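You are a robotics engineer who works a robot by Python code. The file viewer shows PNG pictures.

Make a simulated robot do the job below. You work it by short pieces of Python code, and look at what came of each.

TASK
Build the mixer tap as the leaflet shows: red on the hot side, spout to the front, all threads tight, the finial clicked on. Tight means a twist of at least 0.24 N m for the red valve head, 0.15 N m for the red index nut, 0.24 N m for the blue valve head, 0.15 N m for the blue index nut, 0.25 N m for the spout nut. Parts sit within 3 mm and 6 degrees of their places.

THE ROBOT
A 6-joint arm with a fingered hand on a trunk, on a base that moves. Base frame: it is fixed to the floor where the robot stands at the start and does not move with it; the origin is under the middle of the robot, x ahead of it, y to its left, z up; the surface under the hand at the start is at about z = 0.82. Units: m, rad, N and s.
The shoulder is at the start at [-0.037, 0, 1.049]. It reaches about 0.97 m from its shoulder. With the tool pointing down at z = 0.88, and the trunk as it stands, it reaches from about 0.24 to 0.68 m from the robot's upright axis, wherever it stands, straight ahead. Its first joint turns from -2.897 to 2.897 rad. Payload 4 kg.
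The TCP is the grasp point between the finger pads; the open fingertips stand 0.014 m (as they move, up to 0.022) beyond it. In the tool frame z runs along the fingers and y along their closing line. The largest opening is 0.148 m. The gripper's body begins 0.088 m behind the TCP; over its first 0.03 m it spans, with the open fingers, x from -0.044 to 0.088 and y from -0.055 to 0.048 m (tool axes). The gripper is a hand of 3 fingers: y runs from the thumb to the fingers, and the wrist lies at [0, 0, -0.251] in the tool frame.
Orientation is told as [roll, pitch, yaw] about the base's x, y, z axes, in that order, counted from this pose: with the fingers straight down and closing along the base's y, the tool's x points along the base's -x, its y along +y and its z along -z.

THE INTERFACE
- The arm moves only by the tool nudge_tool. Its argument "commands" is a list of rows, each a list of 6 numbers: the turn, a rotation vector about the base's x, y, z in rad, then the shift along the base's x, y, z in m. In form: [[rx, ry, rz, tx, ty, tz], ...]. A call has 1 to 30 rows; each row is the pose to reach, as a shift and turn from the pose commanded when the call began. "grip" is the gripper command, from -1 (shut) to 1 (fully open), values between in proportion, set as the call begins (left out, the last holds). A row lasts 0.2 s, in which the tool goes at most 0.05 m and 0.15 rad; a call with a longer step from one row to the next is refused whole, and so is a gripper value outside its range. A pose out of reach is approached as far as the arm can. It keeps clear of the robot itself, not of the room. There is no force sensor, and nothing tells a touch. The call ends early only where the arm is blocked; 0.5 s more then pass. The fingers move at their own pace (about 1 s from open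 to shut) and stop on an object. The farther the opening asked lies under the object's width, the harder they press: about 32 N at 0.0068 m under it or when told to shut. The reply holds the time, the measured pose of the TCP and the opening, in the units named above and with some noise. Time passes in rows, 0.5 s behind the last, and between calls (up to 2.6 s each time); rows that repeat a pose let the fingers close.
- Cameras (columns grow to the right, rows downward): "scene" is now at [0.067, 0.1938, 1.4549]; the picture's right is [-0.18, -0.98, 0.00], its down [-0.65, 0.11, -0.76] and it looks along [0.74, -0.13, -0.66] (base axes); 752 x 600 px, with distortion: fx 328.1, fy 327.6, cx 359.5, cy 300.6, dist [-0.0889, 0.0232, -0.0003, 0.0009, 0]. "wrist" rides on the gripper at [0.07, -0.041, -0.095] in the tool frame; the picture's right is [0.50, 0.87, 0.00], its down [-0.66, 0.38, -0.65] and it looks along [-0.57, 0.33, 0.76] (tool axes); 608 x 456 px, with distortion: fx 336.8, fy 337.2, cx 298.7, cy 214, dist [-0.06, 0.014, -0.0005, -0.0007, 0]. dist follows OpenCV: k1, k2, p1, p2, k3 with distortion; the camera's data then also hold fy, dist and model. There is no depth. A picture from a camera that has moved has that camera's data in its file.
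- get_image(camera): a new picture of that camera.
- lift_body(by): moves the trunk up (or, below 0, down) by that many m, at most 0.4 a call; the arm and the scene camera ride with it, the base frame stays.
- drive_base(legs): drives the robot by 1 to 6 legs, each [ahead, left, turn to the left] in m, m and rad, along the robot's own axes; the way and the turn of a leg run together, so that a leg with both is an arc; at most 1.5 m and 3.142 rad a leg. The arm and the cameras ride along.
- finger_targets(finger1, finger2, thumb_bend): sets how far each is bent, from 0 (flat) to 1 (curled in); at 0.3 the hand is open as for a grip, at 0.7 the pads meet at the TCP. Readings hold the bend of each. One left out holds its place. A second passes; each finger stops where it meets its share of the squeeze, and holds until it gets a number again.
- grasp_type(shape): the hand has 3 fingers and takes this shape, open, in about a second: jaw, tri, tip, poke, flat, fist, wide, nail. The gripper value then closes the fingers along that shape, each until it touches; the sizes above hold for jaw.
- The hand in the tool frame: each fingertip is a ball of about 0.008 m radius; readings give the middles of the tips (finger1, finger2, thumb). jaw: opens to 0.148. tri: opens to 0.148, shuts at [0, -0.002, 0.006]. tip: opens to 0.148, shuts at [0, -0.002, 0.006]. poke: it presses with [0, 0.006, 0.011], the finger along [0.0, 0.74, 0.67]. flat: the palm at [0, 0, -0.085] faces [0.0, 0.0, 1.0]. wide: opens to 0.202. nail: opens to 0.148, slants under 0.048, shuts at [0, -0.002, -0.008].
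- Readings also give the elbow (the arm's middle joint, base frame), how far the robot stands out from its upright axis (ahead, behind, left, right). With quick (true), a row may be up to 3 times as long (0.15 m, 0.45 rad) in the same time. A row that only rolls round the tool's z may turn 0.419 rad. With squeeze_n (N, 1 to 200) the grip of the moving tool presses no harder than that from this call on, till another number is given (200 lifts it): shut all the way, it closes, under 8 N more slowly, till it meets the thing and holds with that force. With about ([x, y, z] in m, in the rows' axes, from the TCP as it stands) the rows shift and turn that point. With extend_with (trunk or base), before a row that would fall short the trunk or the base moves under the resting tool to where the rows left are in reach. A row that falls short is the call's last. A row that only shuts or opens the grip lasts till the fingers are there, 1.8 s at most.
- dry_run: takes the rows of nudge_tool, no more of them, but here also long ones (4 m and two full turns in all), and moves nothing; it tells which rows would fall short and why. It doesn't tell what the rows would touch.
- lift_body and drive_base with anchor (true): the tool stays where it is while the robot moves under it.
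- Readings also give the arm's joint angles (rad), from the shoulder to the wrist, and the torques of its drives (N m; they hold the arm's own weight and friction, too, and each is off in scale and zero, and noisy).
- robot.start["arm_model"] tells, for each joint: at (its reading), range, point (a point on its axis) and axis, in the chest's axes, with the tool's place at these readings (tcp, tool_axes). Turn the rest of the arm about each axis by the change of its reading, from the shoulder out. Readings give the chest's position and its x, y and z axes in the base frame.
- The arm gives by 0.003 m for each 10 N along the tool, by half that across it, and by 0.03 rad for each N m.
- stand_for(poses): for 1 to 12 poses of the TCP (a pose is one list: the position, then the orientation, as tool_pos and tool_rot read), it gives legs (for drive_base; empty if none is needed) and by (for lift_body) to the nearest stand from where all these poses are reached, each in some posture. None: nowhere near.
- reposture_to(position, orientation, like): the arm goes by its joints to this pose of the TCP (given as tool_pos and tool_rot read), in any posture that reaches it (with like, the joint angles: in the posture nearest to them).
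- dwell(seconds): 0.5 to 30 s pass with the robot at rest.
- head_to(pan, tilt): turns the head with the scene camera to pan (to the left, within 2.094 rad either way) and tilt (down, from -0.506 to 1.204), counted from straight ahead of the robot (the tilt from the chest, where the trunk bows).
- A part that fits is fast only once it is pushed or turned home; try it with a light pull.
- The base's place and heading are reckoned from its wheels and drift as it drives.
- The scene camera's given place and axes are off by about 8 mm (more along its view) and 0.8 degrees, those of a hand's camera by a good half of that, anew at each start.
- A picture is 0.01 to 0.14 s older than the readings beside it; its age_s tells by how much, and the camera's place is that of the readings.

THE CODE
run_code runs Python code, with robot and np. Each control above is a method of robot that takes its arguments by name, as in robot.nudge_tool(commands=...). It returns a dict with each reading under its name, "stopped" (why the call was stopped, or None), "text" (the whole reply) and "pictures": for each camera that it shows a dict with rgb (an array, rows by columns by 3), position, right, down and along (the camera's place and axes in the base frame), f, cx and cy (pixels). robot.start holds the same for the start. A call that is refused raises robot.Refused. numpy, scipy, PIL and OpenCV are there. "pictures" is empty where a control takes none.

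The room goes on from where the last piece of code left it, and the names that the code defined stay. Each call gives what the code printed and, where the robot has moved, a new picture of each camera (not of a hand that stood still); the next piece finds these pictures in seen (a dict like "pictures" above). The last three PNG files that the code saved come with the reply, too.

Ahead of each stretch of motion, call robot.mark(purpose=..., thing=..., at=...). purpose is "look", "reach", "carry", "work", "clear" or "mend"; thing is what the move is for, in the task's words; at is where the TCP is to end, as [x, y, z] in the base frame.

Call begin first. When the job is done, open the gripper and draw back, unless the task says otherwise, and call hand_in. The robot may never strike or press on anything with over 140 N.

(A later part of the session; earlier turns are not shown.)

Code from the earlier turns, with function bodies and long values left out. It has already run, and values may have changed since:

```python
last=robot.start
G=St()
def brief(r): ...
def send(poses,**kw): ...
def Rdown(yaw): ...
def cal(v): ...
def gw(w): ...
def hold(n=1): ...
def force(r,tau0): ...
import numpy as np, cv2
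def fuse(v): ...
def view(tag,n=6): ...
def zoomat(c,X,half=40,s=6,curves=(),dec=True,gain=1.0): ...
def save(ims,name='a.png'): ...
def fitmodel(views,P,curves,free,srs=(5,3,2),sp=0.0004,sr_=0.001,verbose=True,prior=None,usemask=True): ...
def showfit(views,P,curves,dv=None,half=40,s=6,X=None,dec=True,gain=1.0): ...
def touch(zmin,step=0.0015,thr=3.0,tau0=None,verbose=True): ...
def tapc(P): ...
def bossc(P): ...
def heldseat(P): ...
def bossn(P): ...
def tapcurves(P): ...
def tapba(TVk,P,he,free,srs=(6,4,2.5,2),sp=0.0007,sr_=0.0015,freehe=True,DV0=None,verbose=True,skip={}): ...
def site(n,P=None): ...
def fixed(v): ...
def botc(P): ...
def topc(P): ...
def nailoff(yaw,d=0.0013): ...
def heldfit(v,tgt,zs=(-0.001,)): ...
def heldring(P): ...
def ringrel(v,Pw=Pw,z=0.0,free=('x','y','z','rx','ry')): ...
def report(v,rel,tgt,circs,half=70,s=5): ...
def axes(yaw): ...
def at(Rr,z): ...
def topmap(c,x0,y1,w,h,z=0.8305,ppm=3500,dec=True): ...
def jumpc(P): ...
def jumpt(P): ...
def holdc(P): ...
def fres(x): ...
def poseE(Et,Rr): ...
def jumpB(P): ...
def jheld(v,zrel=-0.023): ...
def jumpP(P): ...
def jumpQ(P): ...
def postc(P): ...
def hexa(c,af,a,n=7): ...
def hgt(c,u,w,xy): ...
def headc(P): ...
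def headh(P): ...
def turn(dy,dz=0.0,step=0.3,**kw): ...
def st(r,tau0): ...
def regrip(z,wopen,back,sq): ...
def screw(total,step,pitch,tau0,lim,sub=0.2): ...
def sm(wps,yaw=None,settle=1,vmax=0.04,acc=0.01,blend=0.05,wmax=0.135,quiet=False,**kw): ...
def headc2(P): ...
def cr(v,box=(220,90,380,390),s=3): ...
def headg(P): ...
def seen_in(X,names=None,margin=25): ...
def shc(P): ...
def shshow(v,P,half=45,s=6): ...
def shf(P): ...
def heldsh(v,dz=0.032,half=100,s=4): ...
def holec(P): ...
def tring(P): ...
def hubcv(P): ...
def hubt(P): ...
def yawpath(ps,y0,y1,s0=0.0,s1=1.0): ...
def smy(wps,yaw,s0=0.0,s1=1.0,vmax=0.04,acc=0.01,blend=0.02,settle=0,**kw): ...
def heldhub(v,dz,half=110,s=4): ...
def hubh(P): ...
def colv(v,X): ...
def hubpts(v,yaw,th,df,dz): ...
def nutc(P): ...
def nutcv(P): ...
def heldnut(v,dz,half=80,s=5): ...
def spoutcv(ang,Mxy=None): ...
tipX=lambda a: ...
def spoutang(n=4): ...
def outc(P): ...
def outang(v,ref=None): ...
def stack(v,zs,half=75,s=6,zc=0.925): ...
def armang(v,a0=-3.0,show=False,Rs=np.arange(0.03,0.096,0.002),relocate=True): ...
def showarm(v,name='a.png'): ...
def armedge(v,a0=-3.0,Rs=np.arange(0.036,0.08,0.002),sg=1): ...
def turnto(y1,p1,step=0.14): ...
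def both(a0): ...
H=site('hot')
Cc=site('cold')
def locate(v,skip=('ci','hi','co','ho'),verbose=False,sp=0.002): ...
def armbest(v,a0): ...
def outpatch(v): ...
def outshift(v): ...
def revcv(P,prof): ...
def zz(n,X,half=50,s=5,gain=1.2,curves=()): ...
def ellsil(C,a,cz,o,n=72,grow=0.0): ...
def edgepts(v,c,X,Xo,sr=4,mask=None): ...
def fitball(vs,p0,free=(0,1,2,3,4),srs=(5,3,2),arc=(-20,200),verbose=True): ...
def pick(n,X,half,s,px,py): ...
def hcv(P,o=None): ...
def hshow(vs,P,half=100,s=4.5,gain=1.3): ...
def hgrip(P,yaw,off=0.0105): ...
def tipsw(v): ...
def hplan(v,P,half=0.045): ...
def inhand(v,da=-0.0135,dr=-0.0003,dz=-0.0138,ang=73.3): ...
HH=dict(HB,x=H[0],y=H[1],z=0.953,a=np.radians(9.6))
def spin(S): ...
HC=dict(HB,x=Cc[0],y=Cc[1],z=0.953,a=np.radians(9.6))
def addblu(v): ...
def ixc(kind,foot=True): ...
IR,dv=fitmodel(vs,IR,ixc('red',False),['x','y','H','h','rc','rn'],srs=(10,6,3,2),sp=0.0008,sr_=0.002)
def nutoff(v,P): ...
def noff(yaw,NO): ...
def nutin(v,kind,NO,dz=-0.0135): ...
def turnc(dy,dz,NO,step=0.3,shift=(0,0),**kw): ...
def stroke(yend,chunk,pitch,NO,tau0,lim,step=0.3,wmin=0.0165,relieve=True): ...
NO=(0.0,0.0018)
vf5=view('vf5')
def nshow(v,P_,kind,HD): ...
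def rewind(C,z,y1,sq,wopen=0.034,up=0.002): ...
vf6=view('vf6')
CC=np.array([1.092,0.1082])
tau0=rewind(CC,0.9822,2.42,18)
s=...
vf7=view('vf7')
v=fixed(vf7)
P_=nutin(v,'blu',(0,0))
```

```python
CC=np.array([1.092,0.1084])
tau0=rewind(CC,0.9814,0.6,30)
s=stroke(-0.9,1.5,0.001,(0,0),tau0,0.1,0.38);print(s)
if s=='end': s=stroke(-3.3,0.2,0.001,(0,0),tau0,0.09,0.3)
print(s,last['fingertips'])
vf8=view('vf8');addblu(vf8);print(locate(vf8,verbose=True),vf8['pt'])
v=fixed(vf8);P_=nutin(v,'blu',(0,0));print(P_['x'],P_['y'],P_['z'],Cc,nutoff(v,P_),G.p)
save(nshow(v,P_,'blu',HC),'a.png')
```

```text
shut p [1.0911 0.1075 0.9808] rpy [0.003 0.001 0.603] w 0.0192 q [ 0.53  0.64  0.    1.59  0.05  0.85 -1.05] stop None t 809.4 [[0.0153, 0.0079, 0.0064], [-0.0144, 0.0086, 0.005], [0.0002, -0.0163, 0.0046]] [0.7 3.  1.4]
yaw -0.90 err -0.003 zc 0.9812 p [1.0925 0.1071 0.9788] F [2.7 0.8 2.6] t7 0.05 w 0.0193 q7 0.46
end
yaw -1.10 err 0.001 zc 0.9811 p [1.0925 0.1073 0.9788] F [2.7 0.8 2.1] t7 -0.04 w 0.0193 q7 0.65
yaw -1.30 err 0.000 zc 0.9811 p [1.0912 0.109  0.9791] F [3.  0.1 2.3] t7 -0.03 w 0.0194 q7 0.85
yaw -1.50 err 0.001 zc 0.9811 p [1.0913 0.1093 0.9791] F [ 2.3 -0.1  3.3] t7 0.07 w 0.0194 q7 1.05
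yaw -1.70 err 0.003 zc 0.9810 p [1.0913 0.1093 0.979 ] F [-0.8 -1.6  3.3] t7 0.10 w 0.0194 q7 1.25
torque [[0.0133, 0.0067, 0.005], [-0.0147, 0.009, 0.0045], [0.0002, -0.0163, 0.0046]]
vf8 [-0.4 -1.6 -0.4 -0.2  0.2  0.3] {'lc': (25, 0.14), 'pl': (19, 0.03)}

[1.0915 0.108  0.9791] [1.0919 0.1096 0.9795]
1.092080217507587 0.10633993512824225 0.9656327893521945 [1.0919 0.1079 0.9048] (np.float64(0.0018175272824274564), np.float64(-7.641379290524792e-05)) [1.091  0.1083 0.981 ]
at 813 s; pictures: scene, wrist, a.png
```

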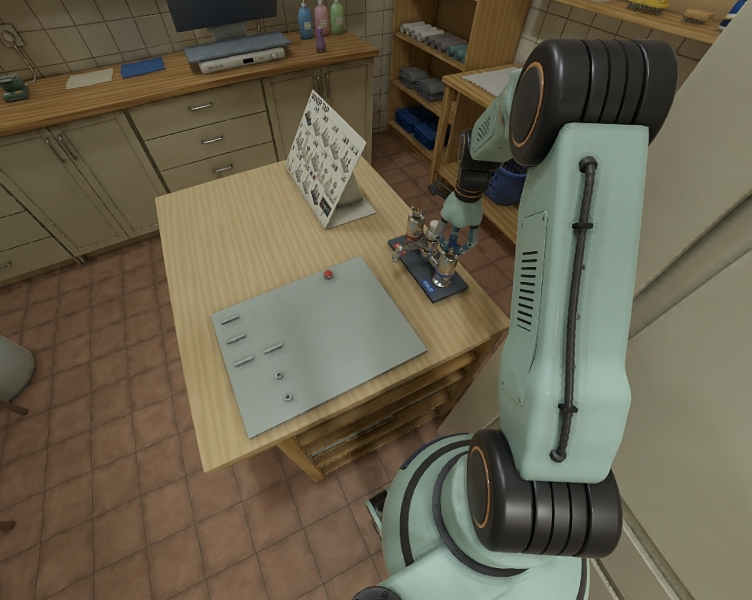

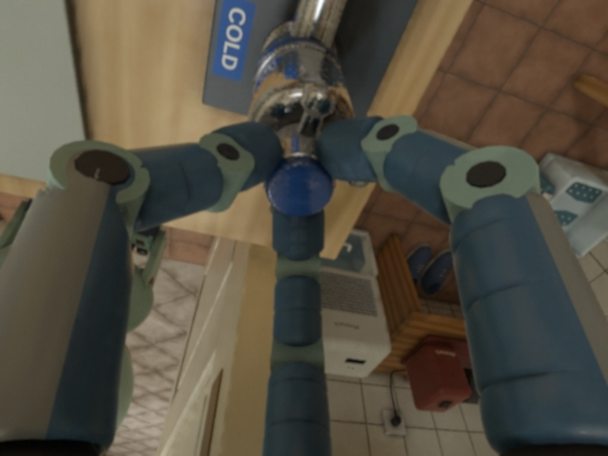

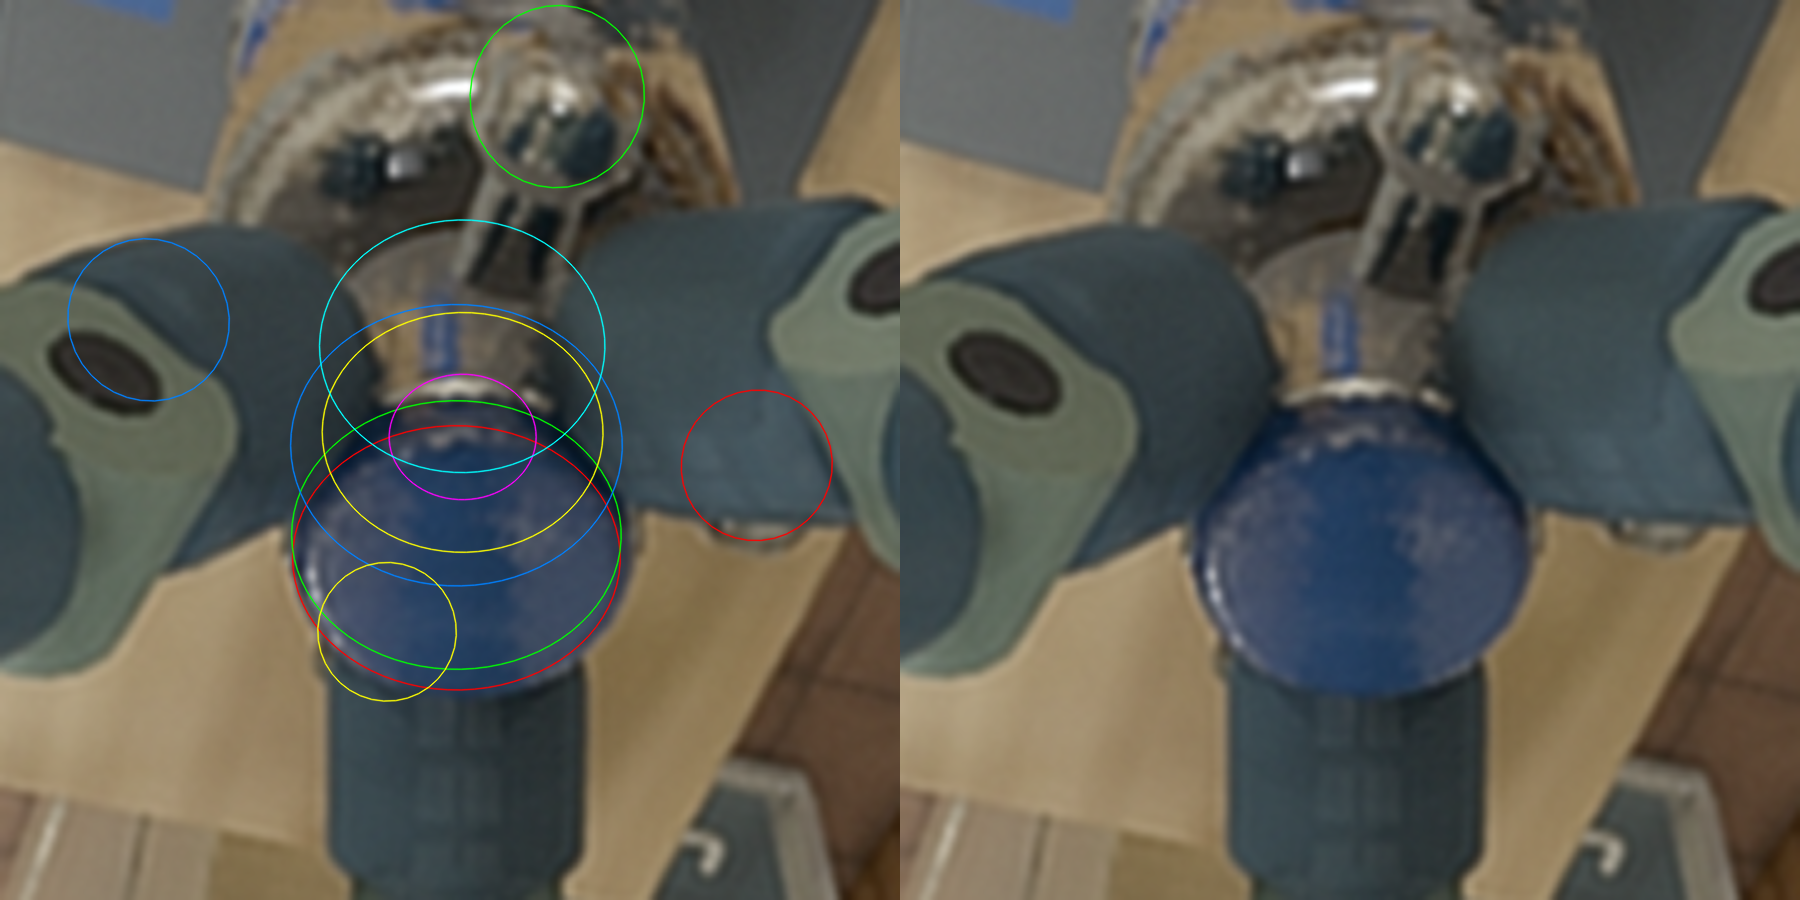

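```python
def tighten(tau0,goal,step=0.07,nmax=10,wmin=0.0165):
    T=[]
    for k in range(nmax):
        r=turn(-step,0);F=st(r,tau0);T.append(r['joint torques'][6]-tau0[6])
        if T[-1]>goal or r['width']<wmin or np.hypot(*F[:2])>9 or abs(F[2])>12: break
    return T
T=tighten(tau0,0.27);print(last['fingertips'])
print([round(robot.get_image(camera='wrist').get('joint torques',[0]*7)[6]-tau0[6],2) for i in range(6)])
vf9=view('vf9');addblu(vf9);print(locate(vf9,verbose=True),vf9['pt'])
v=fixed(vf9);P_=nutin(v,'blu',(0.001,0),-0.012);print(P_['x'],P_['y'],P_['z'],Cc,nutoff(v,P_),G.p)
save(nshow(v,P_,'blu',HC),'a.png')
```

```text
yaw -1.77 err 0.008 zc 0.9810 p [1.0913 0.1093 0.979 ] F [-1.3 -1.6  2.7] t7 0.20 w 0.0194 q7 1.32
yaw -1.84 err 0.004 zc 0.9810 p [1.0914 0.1094 0.979 ] F [-1.2 -1.5  2.6] t7 0.25 w 0.0193 q7 1.40
yaw -1.91 err 0.008 zc 0.9810 p [1.0915 0.1094 0.9792] F [-1.3 -1.8  5. ] t7 0.25 w 0.0193 q7 1.46
yaw -1.98 err 0.014 zc 0.9810 p [1.0915 0.1095 0.979 ] F [-1.5 -1.6  3.1] t7 0.30 w 0.0194 q7 1.53
[[0.0133, 0.0067, 0.005], [-0.0147, 0.009, 0.0045], [-0.0001, -0.0145, 0.0045]]
[np.float64(0.04), np.float64(0.04), np.float64(0.04), np.float64(0.04), np.float64(0.04), np.float64(0.04)]
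vf9 [-0.4 -0.8 -0.1 -0.2  0.4  0.2] {'lc': (30, 0.23), 'pl': (18, 0.11)}

[1.0916 0.1087 0.9793] [1.092  0.1095 0.9794]
1.0921678261225107 0.1079158762327434 0.9673360320343343 [1.0919 0.1079 0.9048] (np.float64(0.0008231203836638807), np.float64(0.00045477752360155845)) [1.091  0.1083 0.981 ]
at 815 s; pictures: scene, wrist, a.png
```

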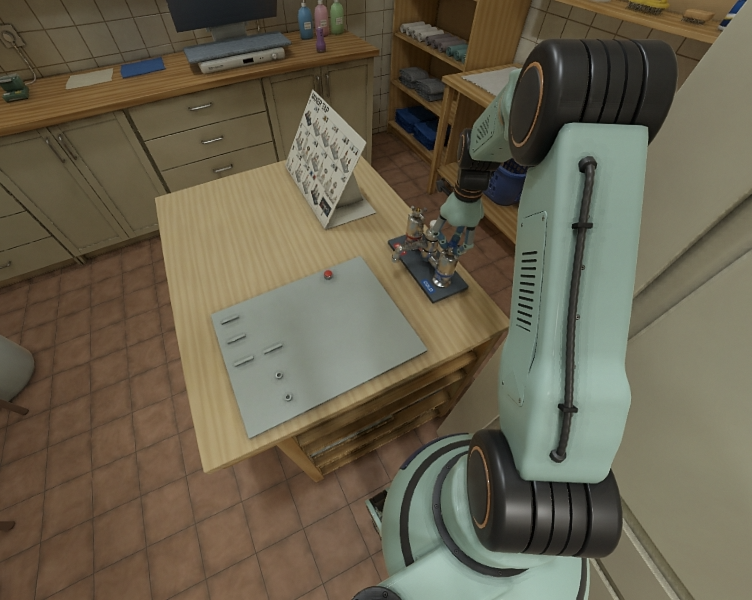

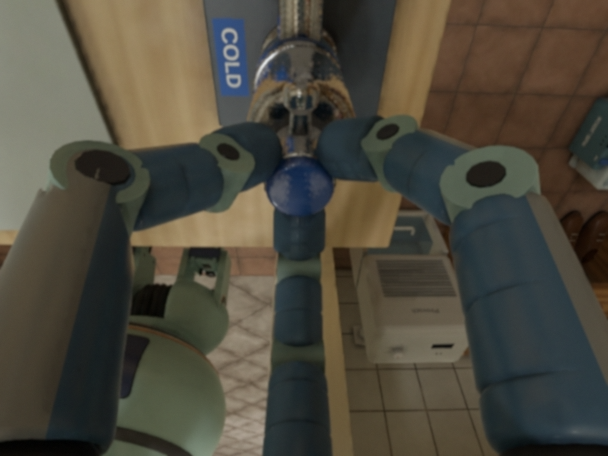

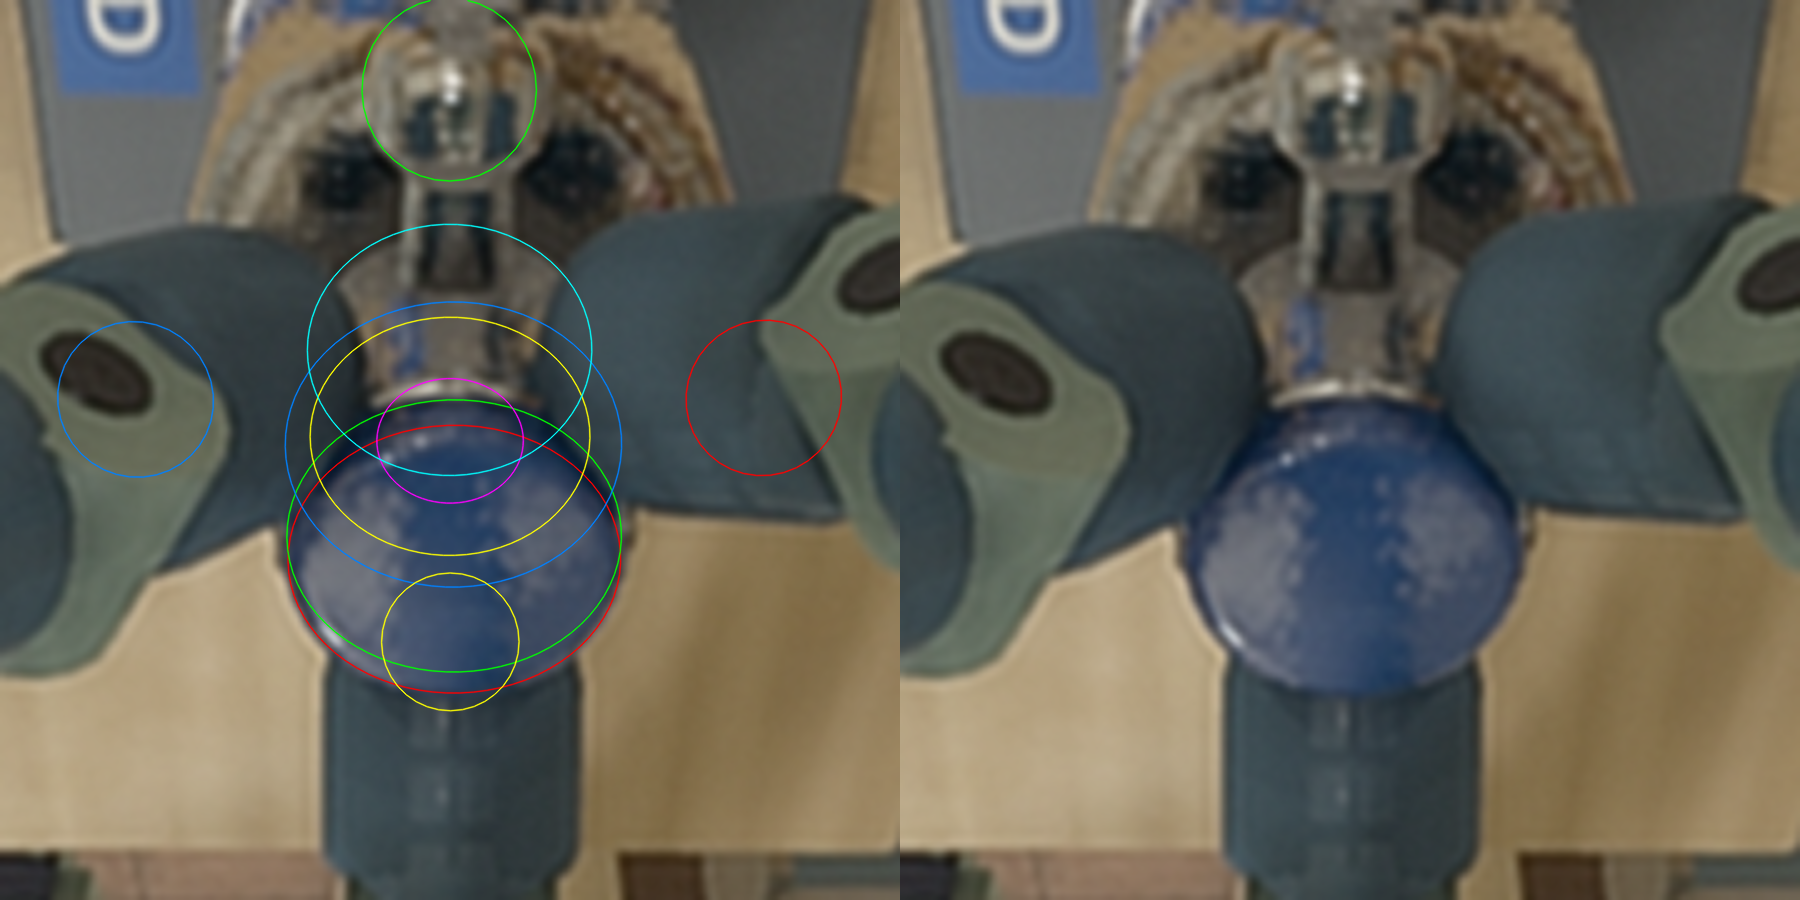

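```python
robot.mark(purpose='clear',thing='blue index nut',at=[1.091,0.1083,1.008])
r=send([(G.p+[0,0,0.0005],Rdown(G.yaw+0.1)),(G.p+[0,0,0.002],Rdown(G.yaw+0.2))],grip=gw(0.036));G.yaw+=0.2;print(brief(r))
r=sm([[G.p[0],G.p[1],1.012]],settle=0,vmax=0.015,acc=0.008)
vg1=view('vg1');addblu(vg1);print(locate(vg1,verbose=True),vg1['pt'])
HC['a']=np.radians(6.6);HC['z']=0.9537
v=fixed(vg1);P_=dict(IR,x=Cc[0],y=Cc[1],z=0.9668)
save(nshow(v,P_,'blu',HC)[:1]+[hplan(v,HC)],'a.png')
```

```text
p [1.092  0.1074 0.9838] rpy [ 0.002  0.003 -1.781] w 0.0362 q [0.53 0.64 0.   1.6  0.04 0.85 1.34] stop None t 815.5
4 p [1.0922 0.1074 1.0116] rpy [ 0.002  0.003 -1.783] w 0.0373 q [0.53 0.59 0.   1.58 0.04 0.91 1.34] stop None t 816.7
vg1 [-0.8 -1.2 -0.6 -0.1  0.3  0.3] {'lc': (24, 0.23), 'pl': (18, 0.06)}

[1.0916 0.1073 1.0107] [1.0924 0.1086 1.0113]
at 817 s; pictures: scene, wrist, a.png
```

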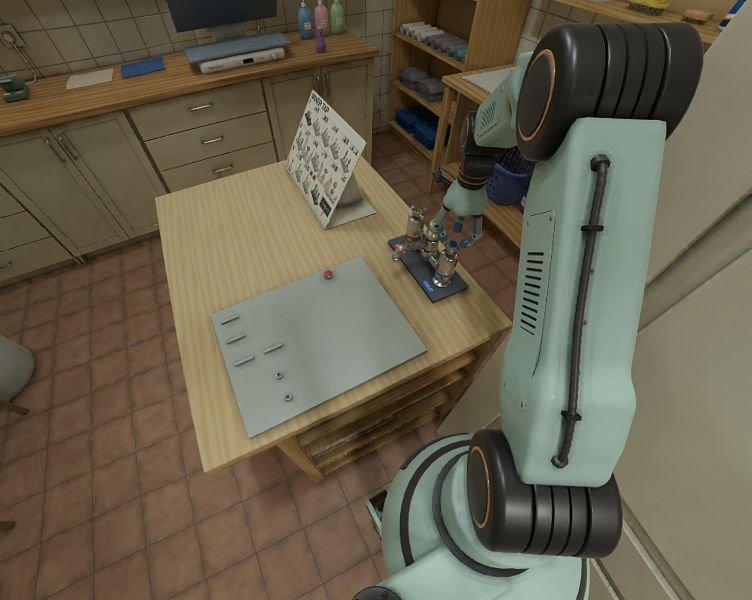

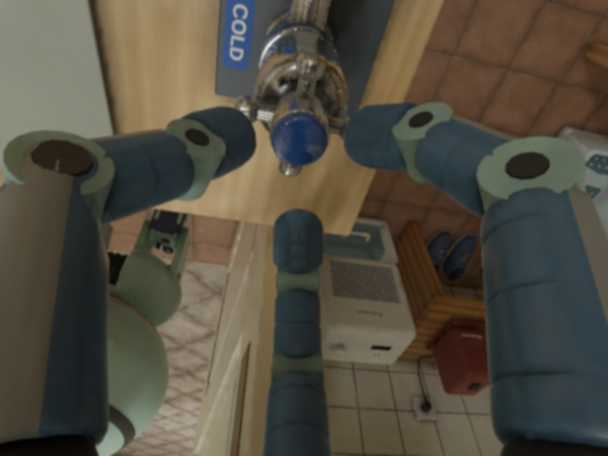

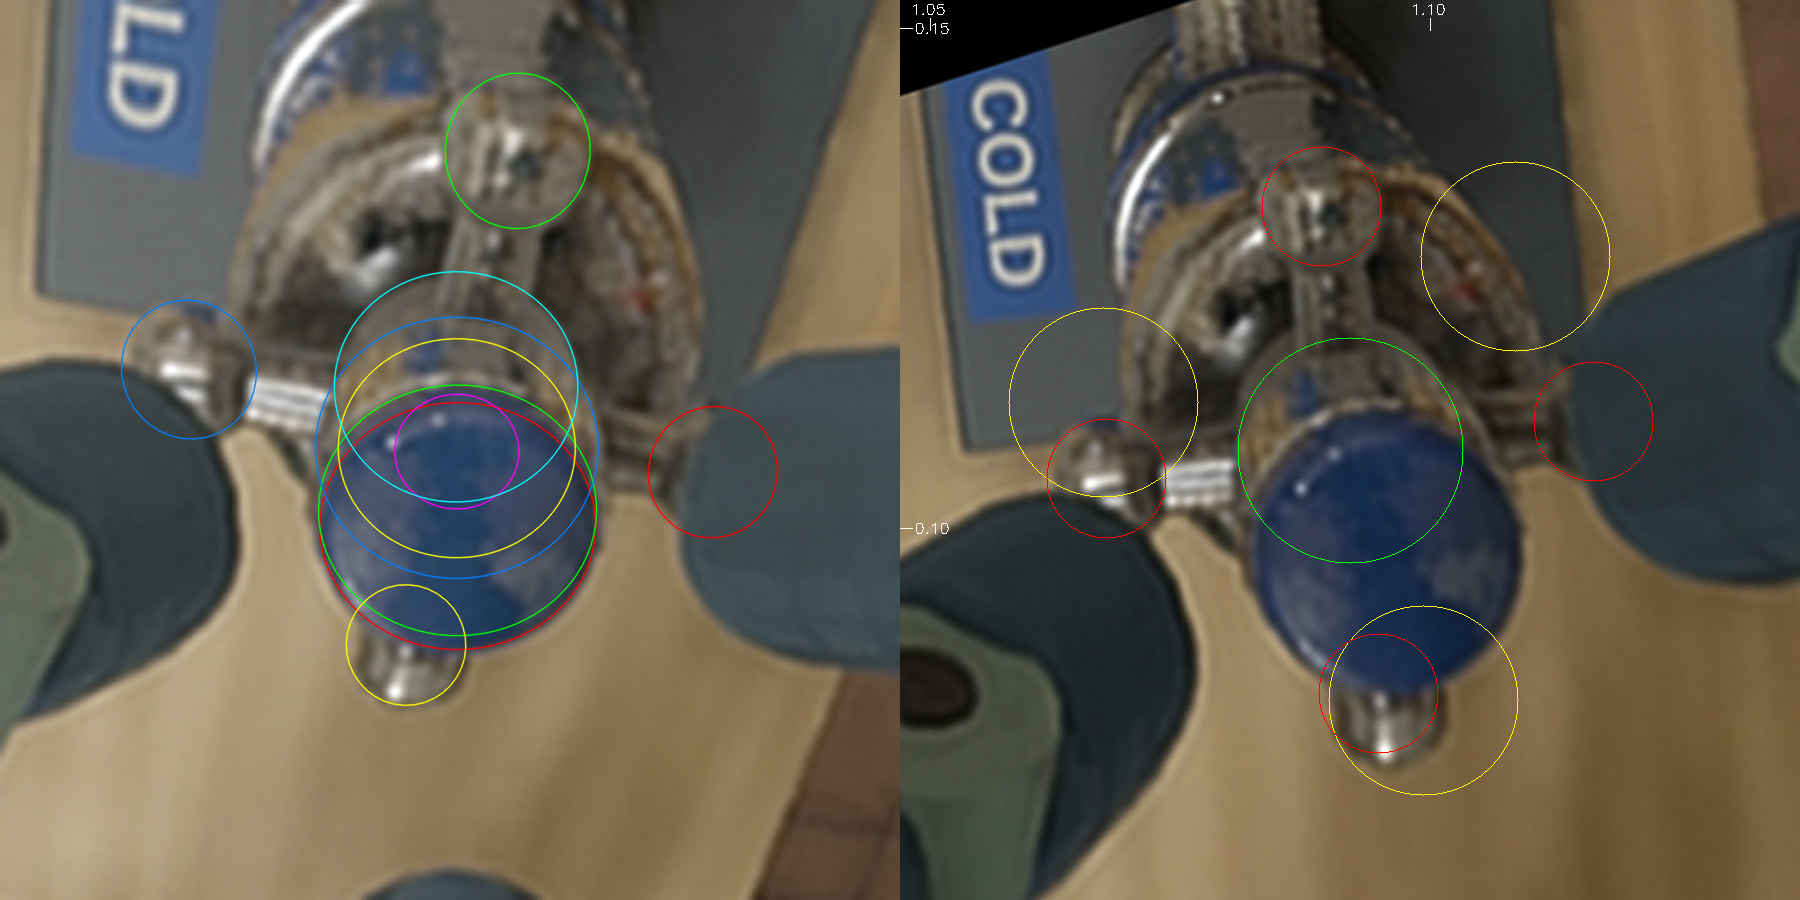

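```python
robot.mark(purpose='reach',thing='red index nut',at=[0.7953,0.2326,0.8443])
r=smy([[0.99,0.11,1.012],[0.83,0.21,0.925],[0.7948,0.233,0.865]],0.45,0.03,0.95,blend=0.04,settle=1)
vh1=view('vh1');print(vh1['pt'],r['fingertips'])
IR1,_=fitmodel([vh1],IR,ixc('red',False),['x','y'],srs=(8,5,3,2))
save(showfit([vh1],IR1,ixc('red'),None,80,5,gain=1.3),'a.png')
```

```text
20 0.0224 p [0.7956 0.2325 0.8647] rpy [ 0.001 -0.002  0.453] w 0.0373 q [-0.    1.02  0.    1.18 -0.    0.87 -0.33] stop None t 821.2
[0.7963 0.2325 0.8647] [[0.0229, 0.0124, 0.0057], [-0.0224, 0.0127, 0.0061], [0.0, -0.0249, 0.0047]]
   vh1  {'far': (34, 0.41), 'near': (26, 0.57)}
x=795.32(0.06) y=232.54(0.06)
at 821 s; pictures: scene, wrist, a.png
```

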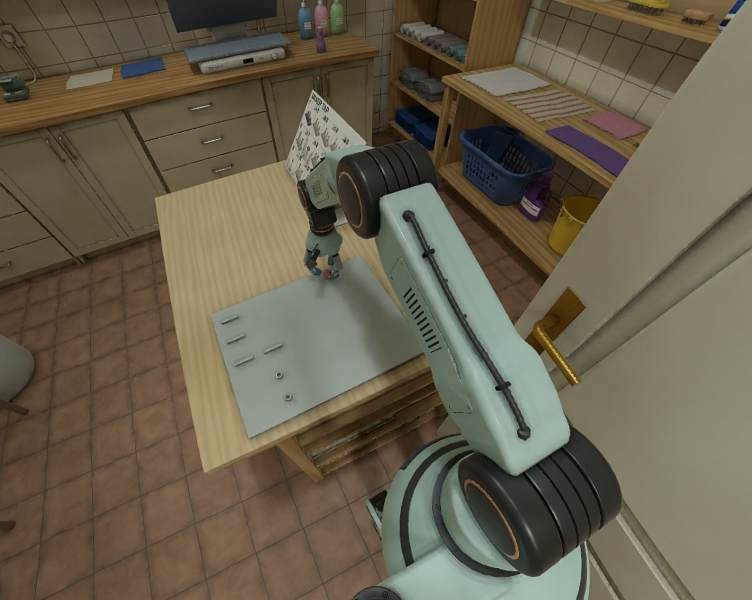

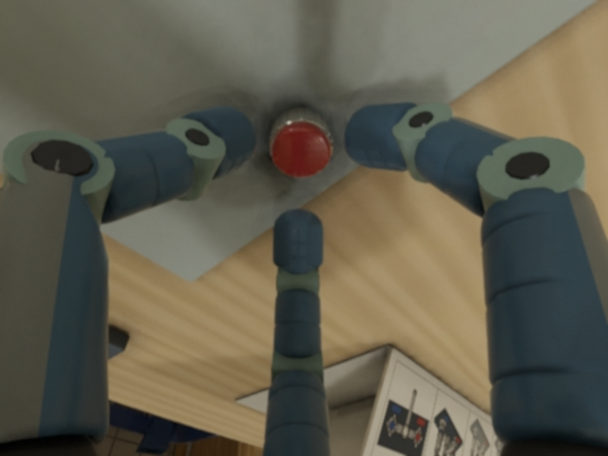

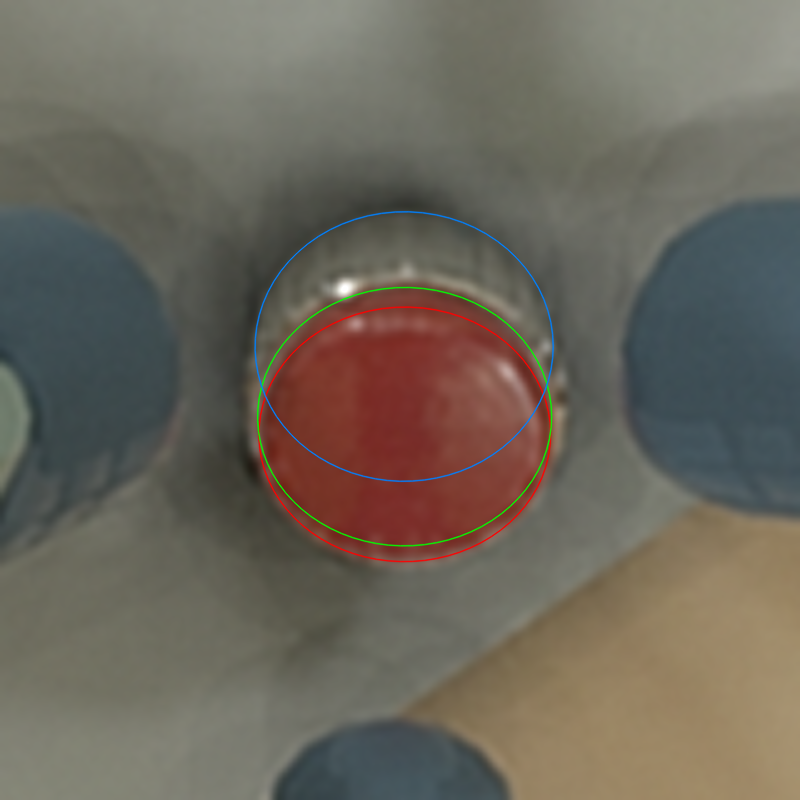

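```python
p=G.p+[-0.001,0.0,0]
r=sm([[p[0],p[1],0.8443]],settle=0,vmax=0.008,acc=0.004)
vh2=view('vh2');print(vh2['pt'])
r=send(hold(3),grip=-1,squeeze_n=6);print(brief(r),r['fingertips'])
r=send(hold(1),grip=-1,squeeze_n=16);print(brief(r),r['fingertips'])
vh3=view('vh3');print(vh3['pt'])
IR3,_=fitmodel([vh3],IR1,ixc('red',False),['x','y'],srs=(8,5,3,2))
robot.mark(purpose='carry',thing='red index nut',at=[H[0],H[1],0.984])
r=sm([[G.p[0],G.p[1],0.858]],settle=0,vmax=0.006,acc=0.003);print(r['fingertips'])
vh4=view('vh4');d=vh4['pt']-vh3['pt']
IR4,_=fitmodel([vh4],dict(IR3,x=IR3['x']+d[0],y=IR3['y']+d[1],z=IR3['z']+d[2]),ixc('red',False),['x','y'],srs=(5,3,2));print(vh4['pt'],nutoff(vh4,IR4))
save(showfit([vh3],IR3,ixc('red'),None,80,5,gain=1.3)+showfit([vh4],IR4,ixc('red'),None,80,5,gain=1.3),'a.png')
```

```text
5 p [0.7945 0.2317 0.8444] rpy [ 0.001 -0.002  0.453] w 0.0373 q [-0.    1.06  0.    1.17 -0.    0.84 -0.33] stop None t 822.5
[0.7952 0.2324 0.844 ]
p [0.7944 0.2317 0.8445] rpy [ 0.001 -0.002  0.453] w 0.0228 q [-0.    1.06  0.    1.17 -0.    0.84 -0.33] stop None t 824.3 [[0.0167, 0.0086, 0.0045], [-0.0156, 0.0088, 0.0061], [0.0001, -0.0183, 0.0057]]
p [0.7944 0.2317 0.8445] rpy [ 0.001 -0.002  0.453] w 0.0232 q [-0.    1.06  0.    1.17 -0.    0.84 -0.33] stop None t 824.8 [[0.0149, 0.0085, 0.0062], [-0.0148, 0.0094, 0.0044], [-0.0001, -0.0169, 0.0045]]
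[0.7952 0.2325 0.8441]
   vh3  {'far': (16, 0.12), 'near': (12, 0.19)}
x=794.27(0.07) y=231.87(0.07)
5 p [0.7951 0.2317 0.8564] rpy [ 0.001 -0.002  0.453] w 0.0233 q [-0.    1.03  0.    1.18 -0.    0.86 -0.33] stop None t 826.1
[[0.0149, 0.0085, 0.0062], [-0.0148, 0.0094, 0.0044], [-0.0001, -0.0169, 0.0045]]
   vh4  {'far': (20, 0.11), 'near': (12, 0.21)}
x=794.70(0.06) y=231.75(0.06)
[0.7954 0.2325 0.8573] (np.float64(-0.0010414830760056514), np.float64(0.00017301679767375903))
at 826 s; pictures: scene, wrist, a.png
```

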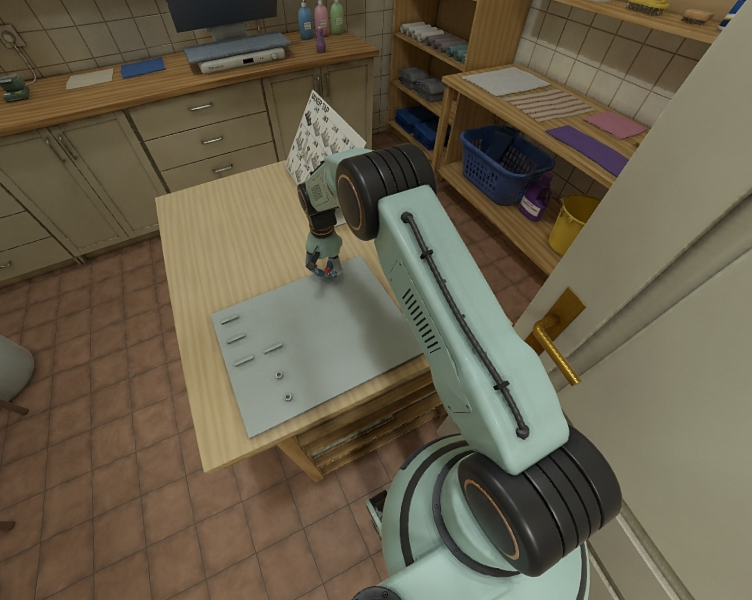

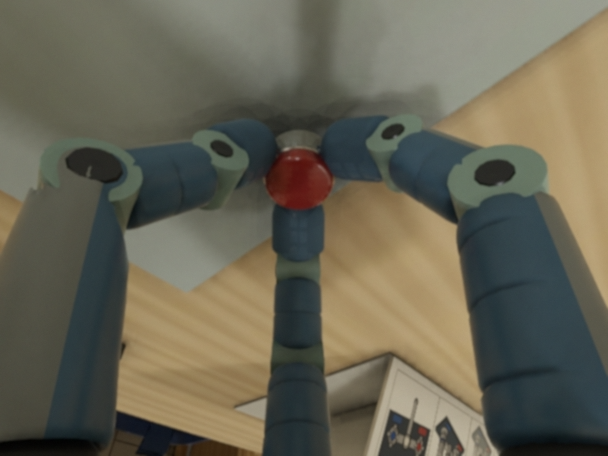

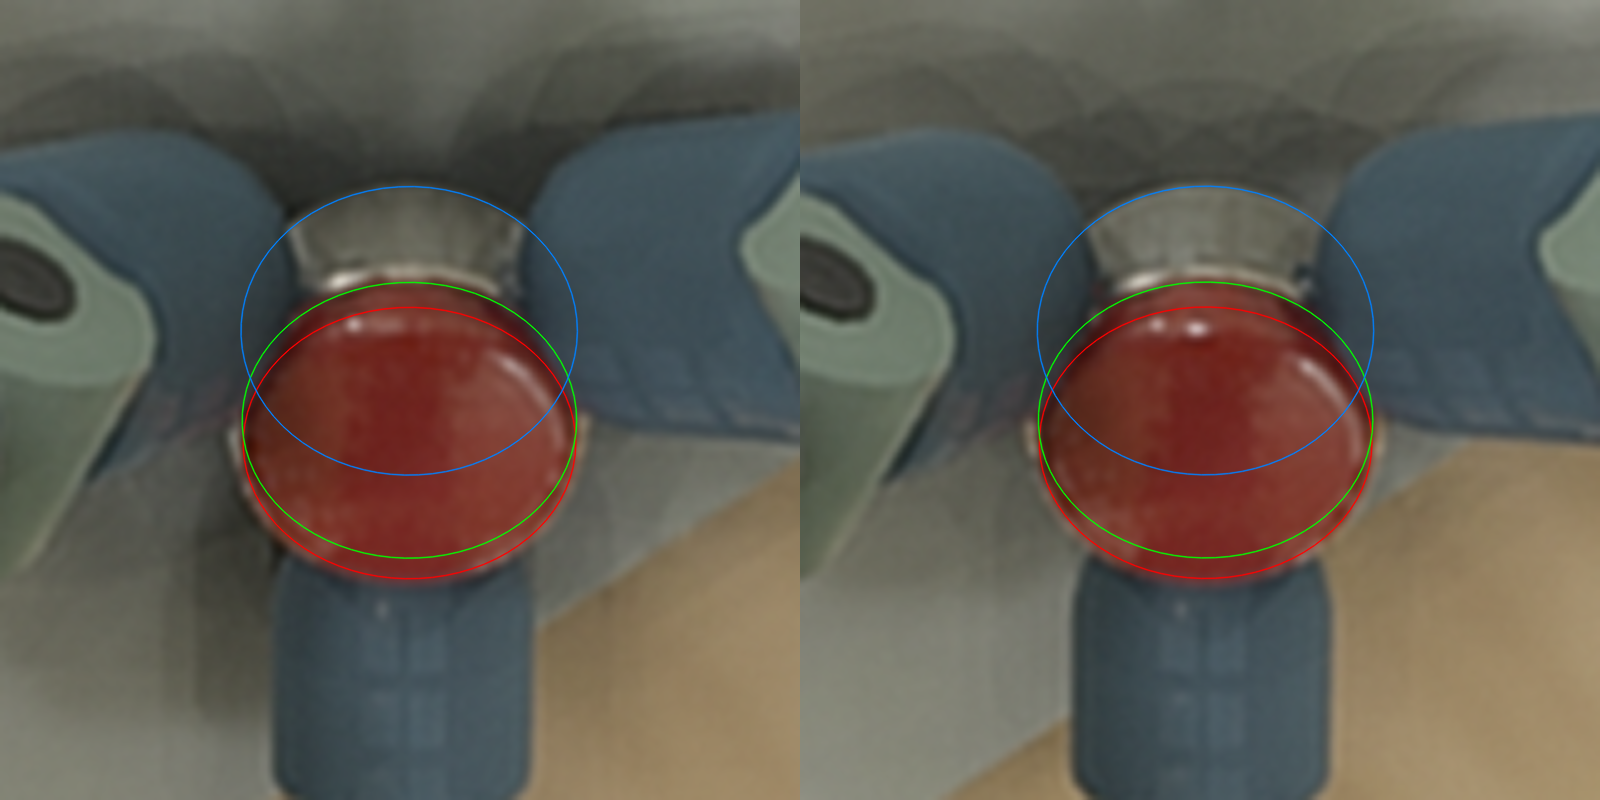

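```python
NO=nutoff(vh4,IR4);yawR=2.55
t=H-noff(yawR,NO)
r=smy([[0.80,0.234,0.895],[0.96,0.262,0.998],[1.05,0.267,1.006],[t[0]-0.0003,t[1]-0.0002,0.996]],yawR,0.03,0.92,vmax=0.03,acc=0.007,blend=0.03,settle=1);print(r['fingertips'])
vi1=view('vi1');print(locate(vi1,verbose=True),vi1['pt'])
HH.update(z=0.9537,a=np.radians(9.6))
v=fixed(vi1);P_=nutin(v,'red',NO);print(P_['x'],P_['y'],P_['z'],H,nutoff(v,P_))
save(nshow(v,P_,'red',HH),'a.png')
```

```text
20 0.0209 p [1.0741 0.2663 0.9954] rpy [ 0.    -0.005  2.548] w 0.0219 q [ 0.42  1.05  0.    0.72  0.03  1.3  -2.85] stop None t 830.4
[[0.0153, 0.0079, 0.0054], [-0.0148, 0.0094, 0.0044], [-0.0001, -0.0169, 0.0045]]
vi1 [-1.  -0.7  0.6 -0.2  0.1 -0.1] {'lc': (9, 0.57), 'pl': (20, 0.08)}

[1.0733 0.2659 0.9954] [1.0743 0.2666 0.9949]
1.0747084553649042 0.26528947557266264 0.9819338580785786 [1.0735 0.2668 0.9048] (np.float64(-0.001455579229267845), np.float64(0.0005035075163204414))
at 830 s; pictures: scene, wrist, a.png
```

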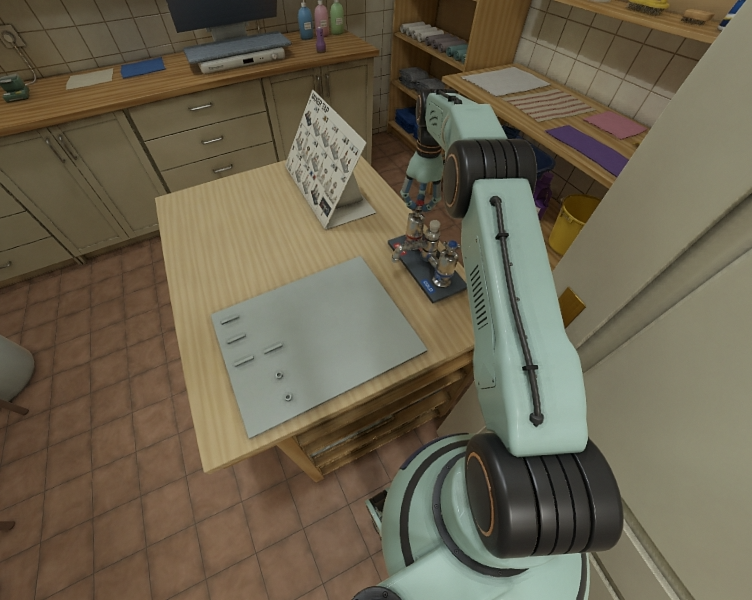

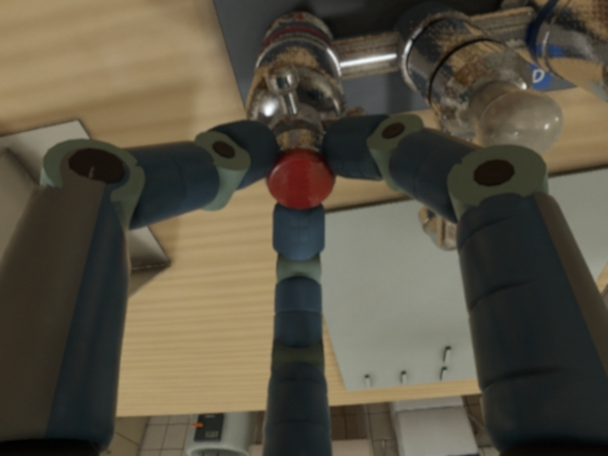

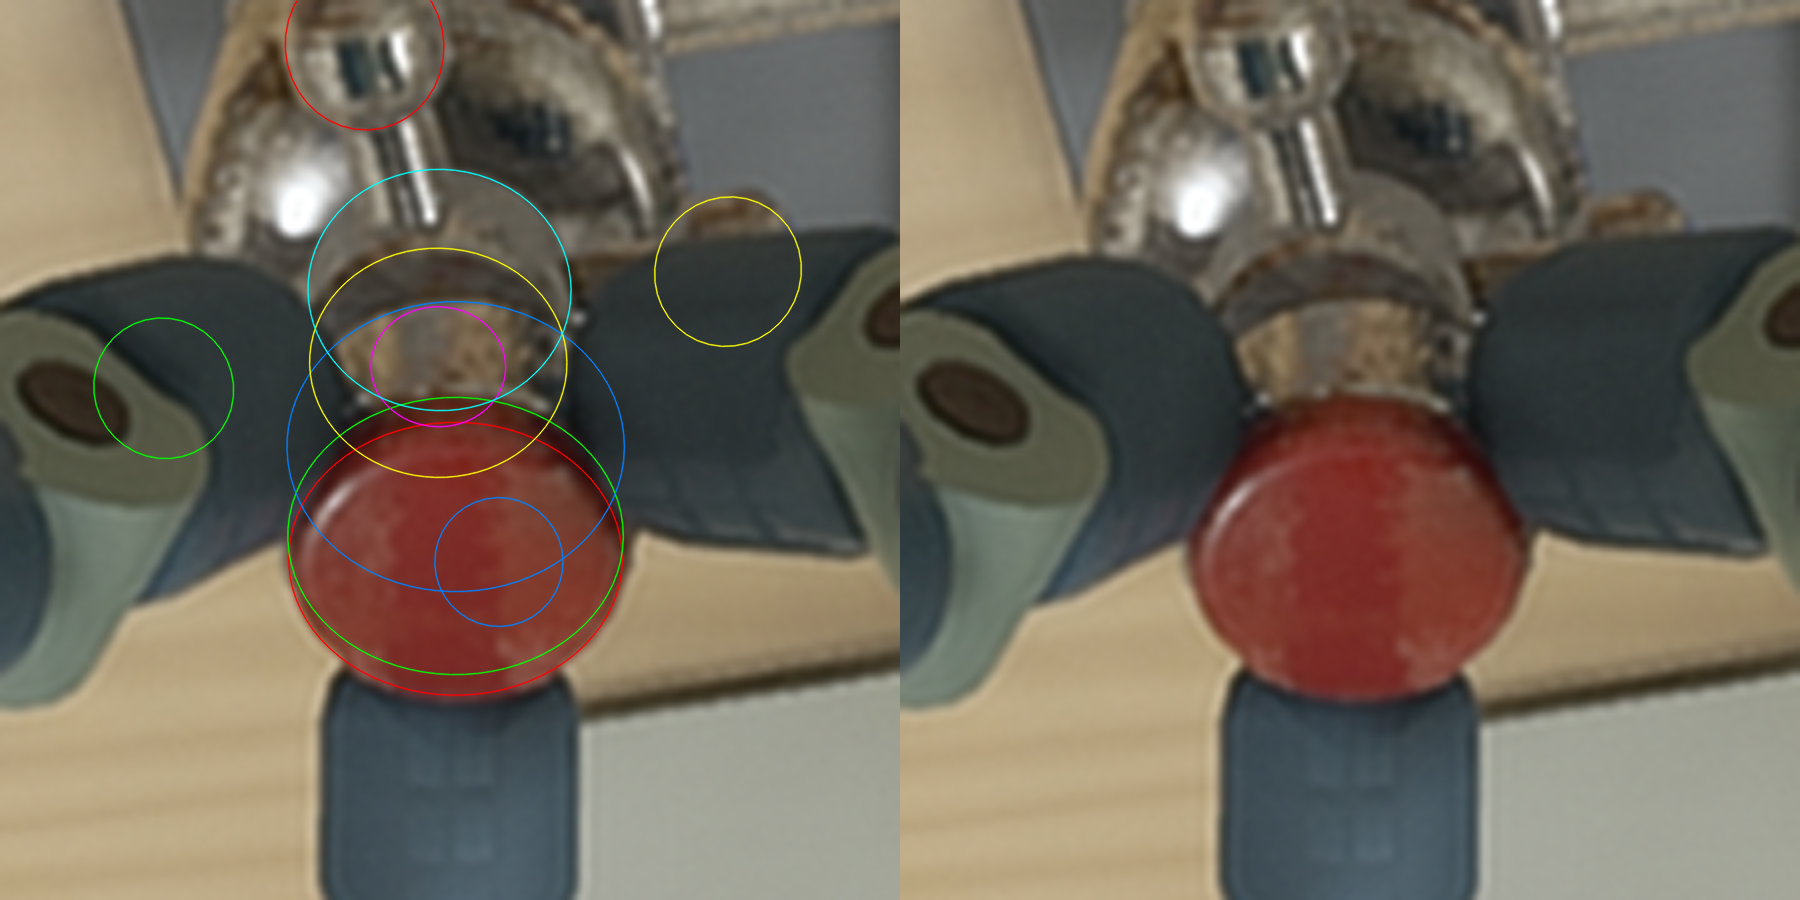

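```python
p=G.p+[-0.0012,0.0013,0]
r=sm([[p[0],p[1],0.9925]],settle=0,vmax=0.004,acc=0.004);tau0=np.array(r['joint torques'])
vi2=view('vi2');print(locate(vi2,verbose=True),vi2['pt'])
v=fixed(vi2);P_=nutin(v,'red',NO);e=H[:2]-[P_['x'],P_['y']];print(P_['x'],P_['y'],P_['z'],H,nutoff(v,P_),e)
im0=nshow(v,P_,'red',HH)[0]
if np.linalg.norm(e)<0.0012:
    r=send([(G.p+np.r_[e*0.7,-0.0015],G.R)]);print(np.round(force(r,tau0),1))
    hit,F=touch(0.981,step=0.0015,thr=2.8,tau0=tau0);print(last['fingertips'])
vi3=view('vi3');print(locate(vi3,verbose=True),vi3['pt'])
v=fixed(vi3);P_=nutin(v,'red',NO);print(P_['x'],P_['y'],P_['z'],H,nutoff(v,P_))
save([im0,nshow(v,P_,'red',HH)[0]],'a.png')
```

```text
2 p [1.0715 0.2672 0.9926] rpy [-0.001 -0.005  2.548] w 0.0219 q [ 0.41  1.06  0.    0.72  0.03  1.3  -2.85] stop None t 831.3
vi2 [-1.3 -0.1  0.4 -0.   0.1  0.1] {'lc': (8, 0.46), 'pl': (18, 0.05)}

[1.0715 0.2667 0.9921] [1.0728 0.2668 0.9917]
1.0728951541674383 0.2660850229666711 0.9786407706506999 [1.0735 0.2668 0.9048] (np.float64(-0.0014475968035471804), np.float64(0.0005014646422546096)) [0.0006 0.0007]
[-0.2 -0.5  2. ]
 z 0.9895 [1.0728, 0.2678, 0.9894] [-0.7  0.1 -1.4] 0.0219
 z 0.988 [1.0718, 0.2684, 0.9881] [-0.4  0.7  1. ] 0.0219
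 z 0.9865 [1.0722, 0.2687, 0.9861] [0.  0.2 0.3] 0.0219
 z 0.985 [1.0723, 0.2671, 0.9846] [-0.5  0.3  0.6] 0.0218
 z 0.9835 [1.0729, 0.2686, 0.9848] [-0.7  0.5  0.5] 0.0222
 z 0.982 [1.0726, 0.2686, 0.9844] [-1.7  0.7 -2.3] 0.0223
[[0.0164, 0.0093, 0.0056], [-0.0139, 0.0072, 0.0053], [-0.0001, -0.0169, 0.0045]]
vi3 [-1.3 -0.3  0.1  0.   0.1  0.1] {'lc': (6, 0.65), 'pl': (17, 0.04)}

[1.0719 0.2677 0.984 ] [1.0733 0.268  0.9839]
1.0731951238310262 0.26664785766075527 0.9704872323803548 [1.0735 0.2668 0.9048] (np.float64(-0.001330164899079131), np.float64(0.0009801664550270432))
at 835 s; pictures: scene, wrist, a.png
```

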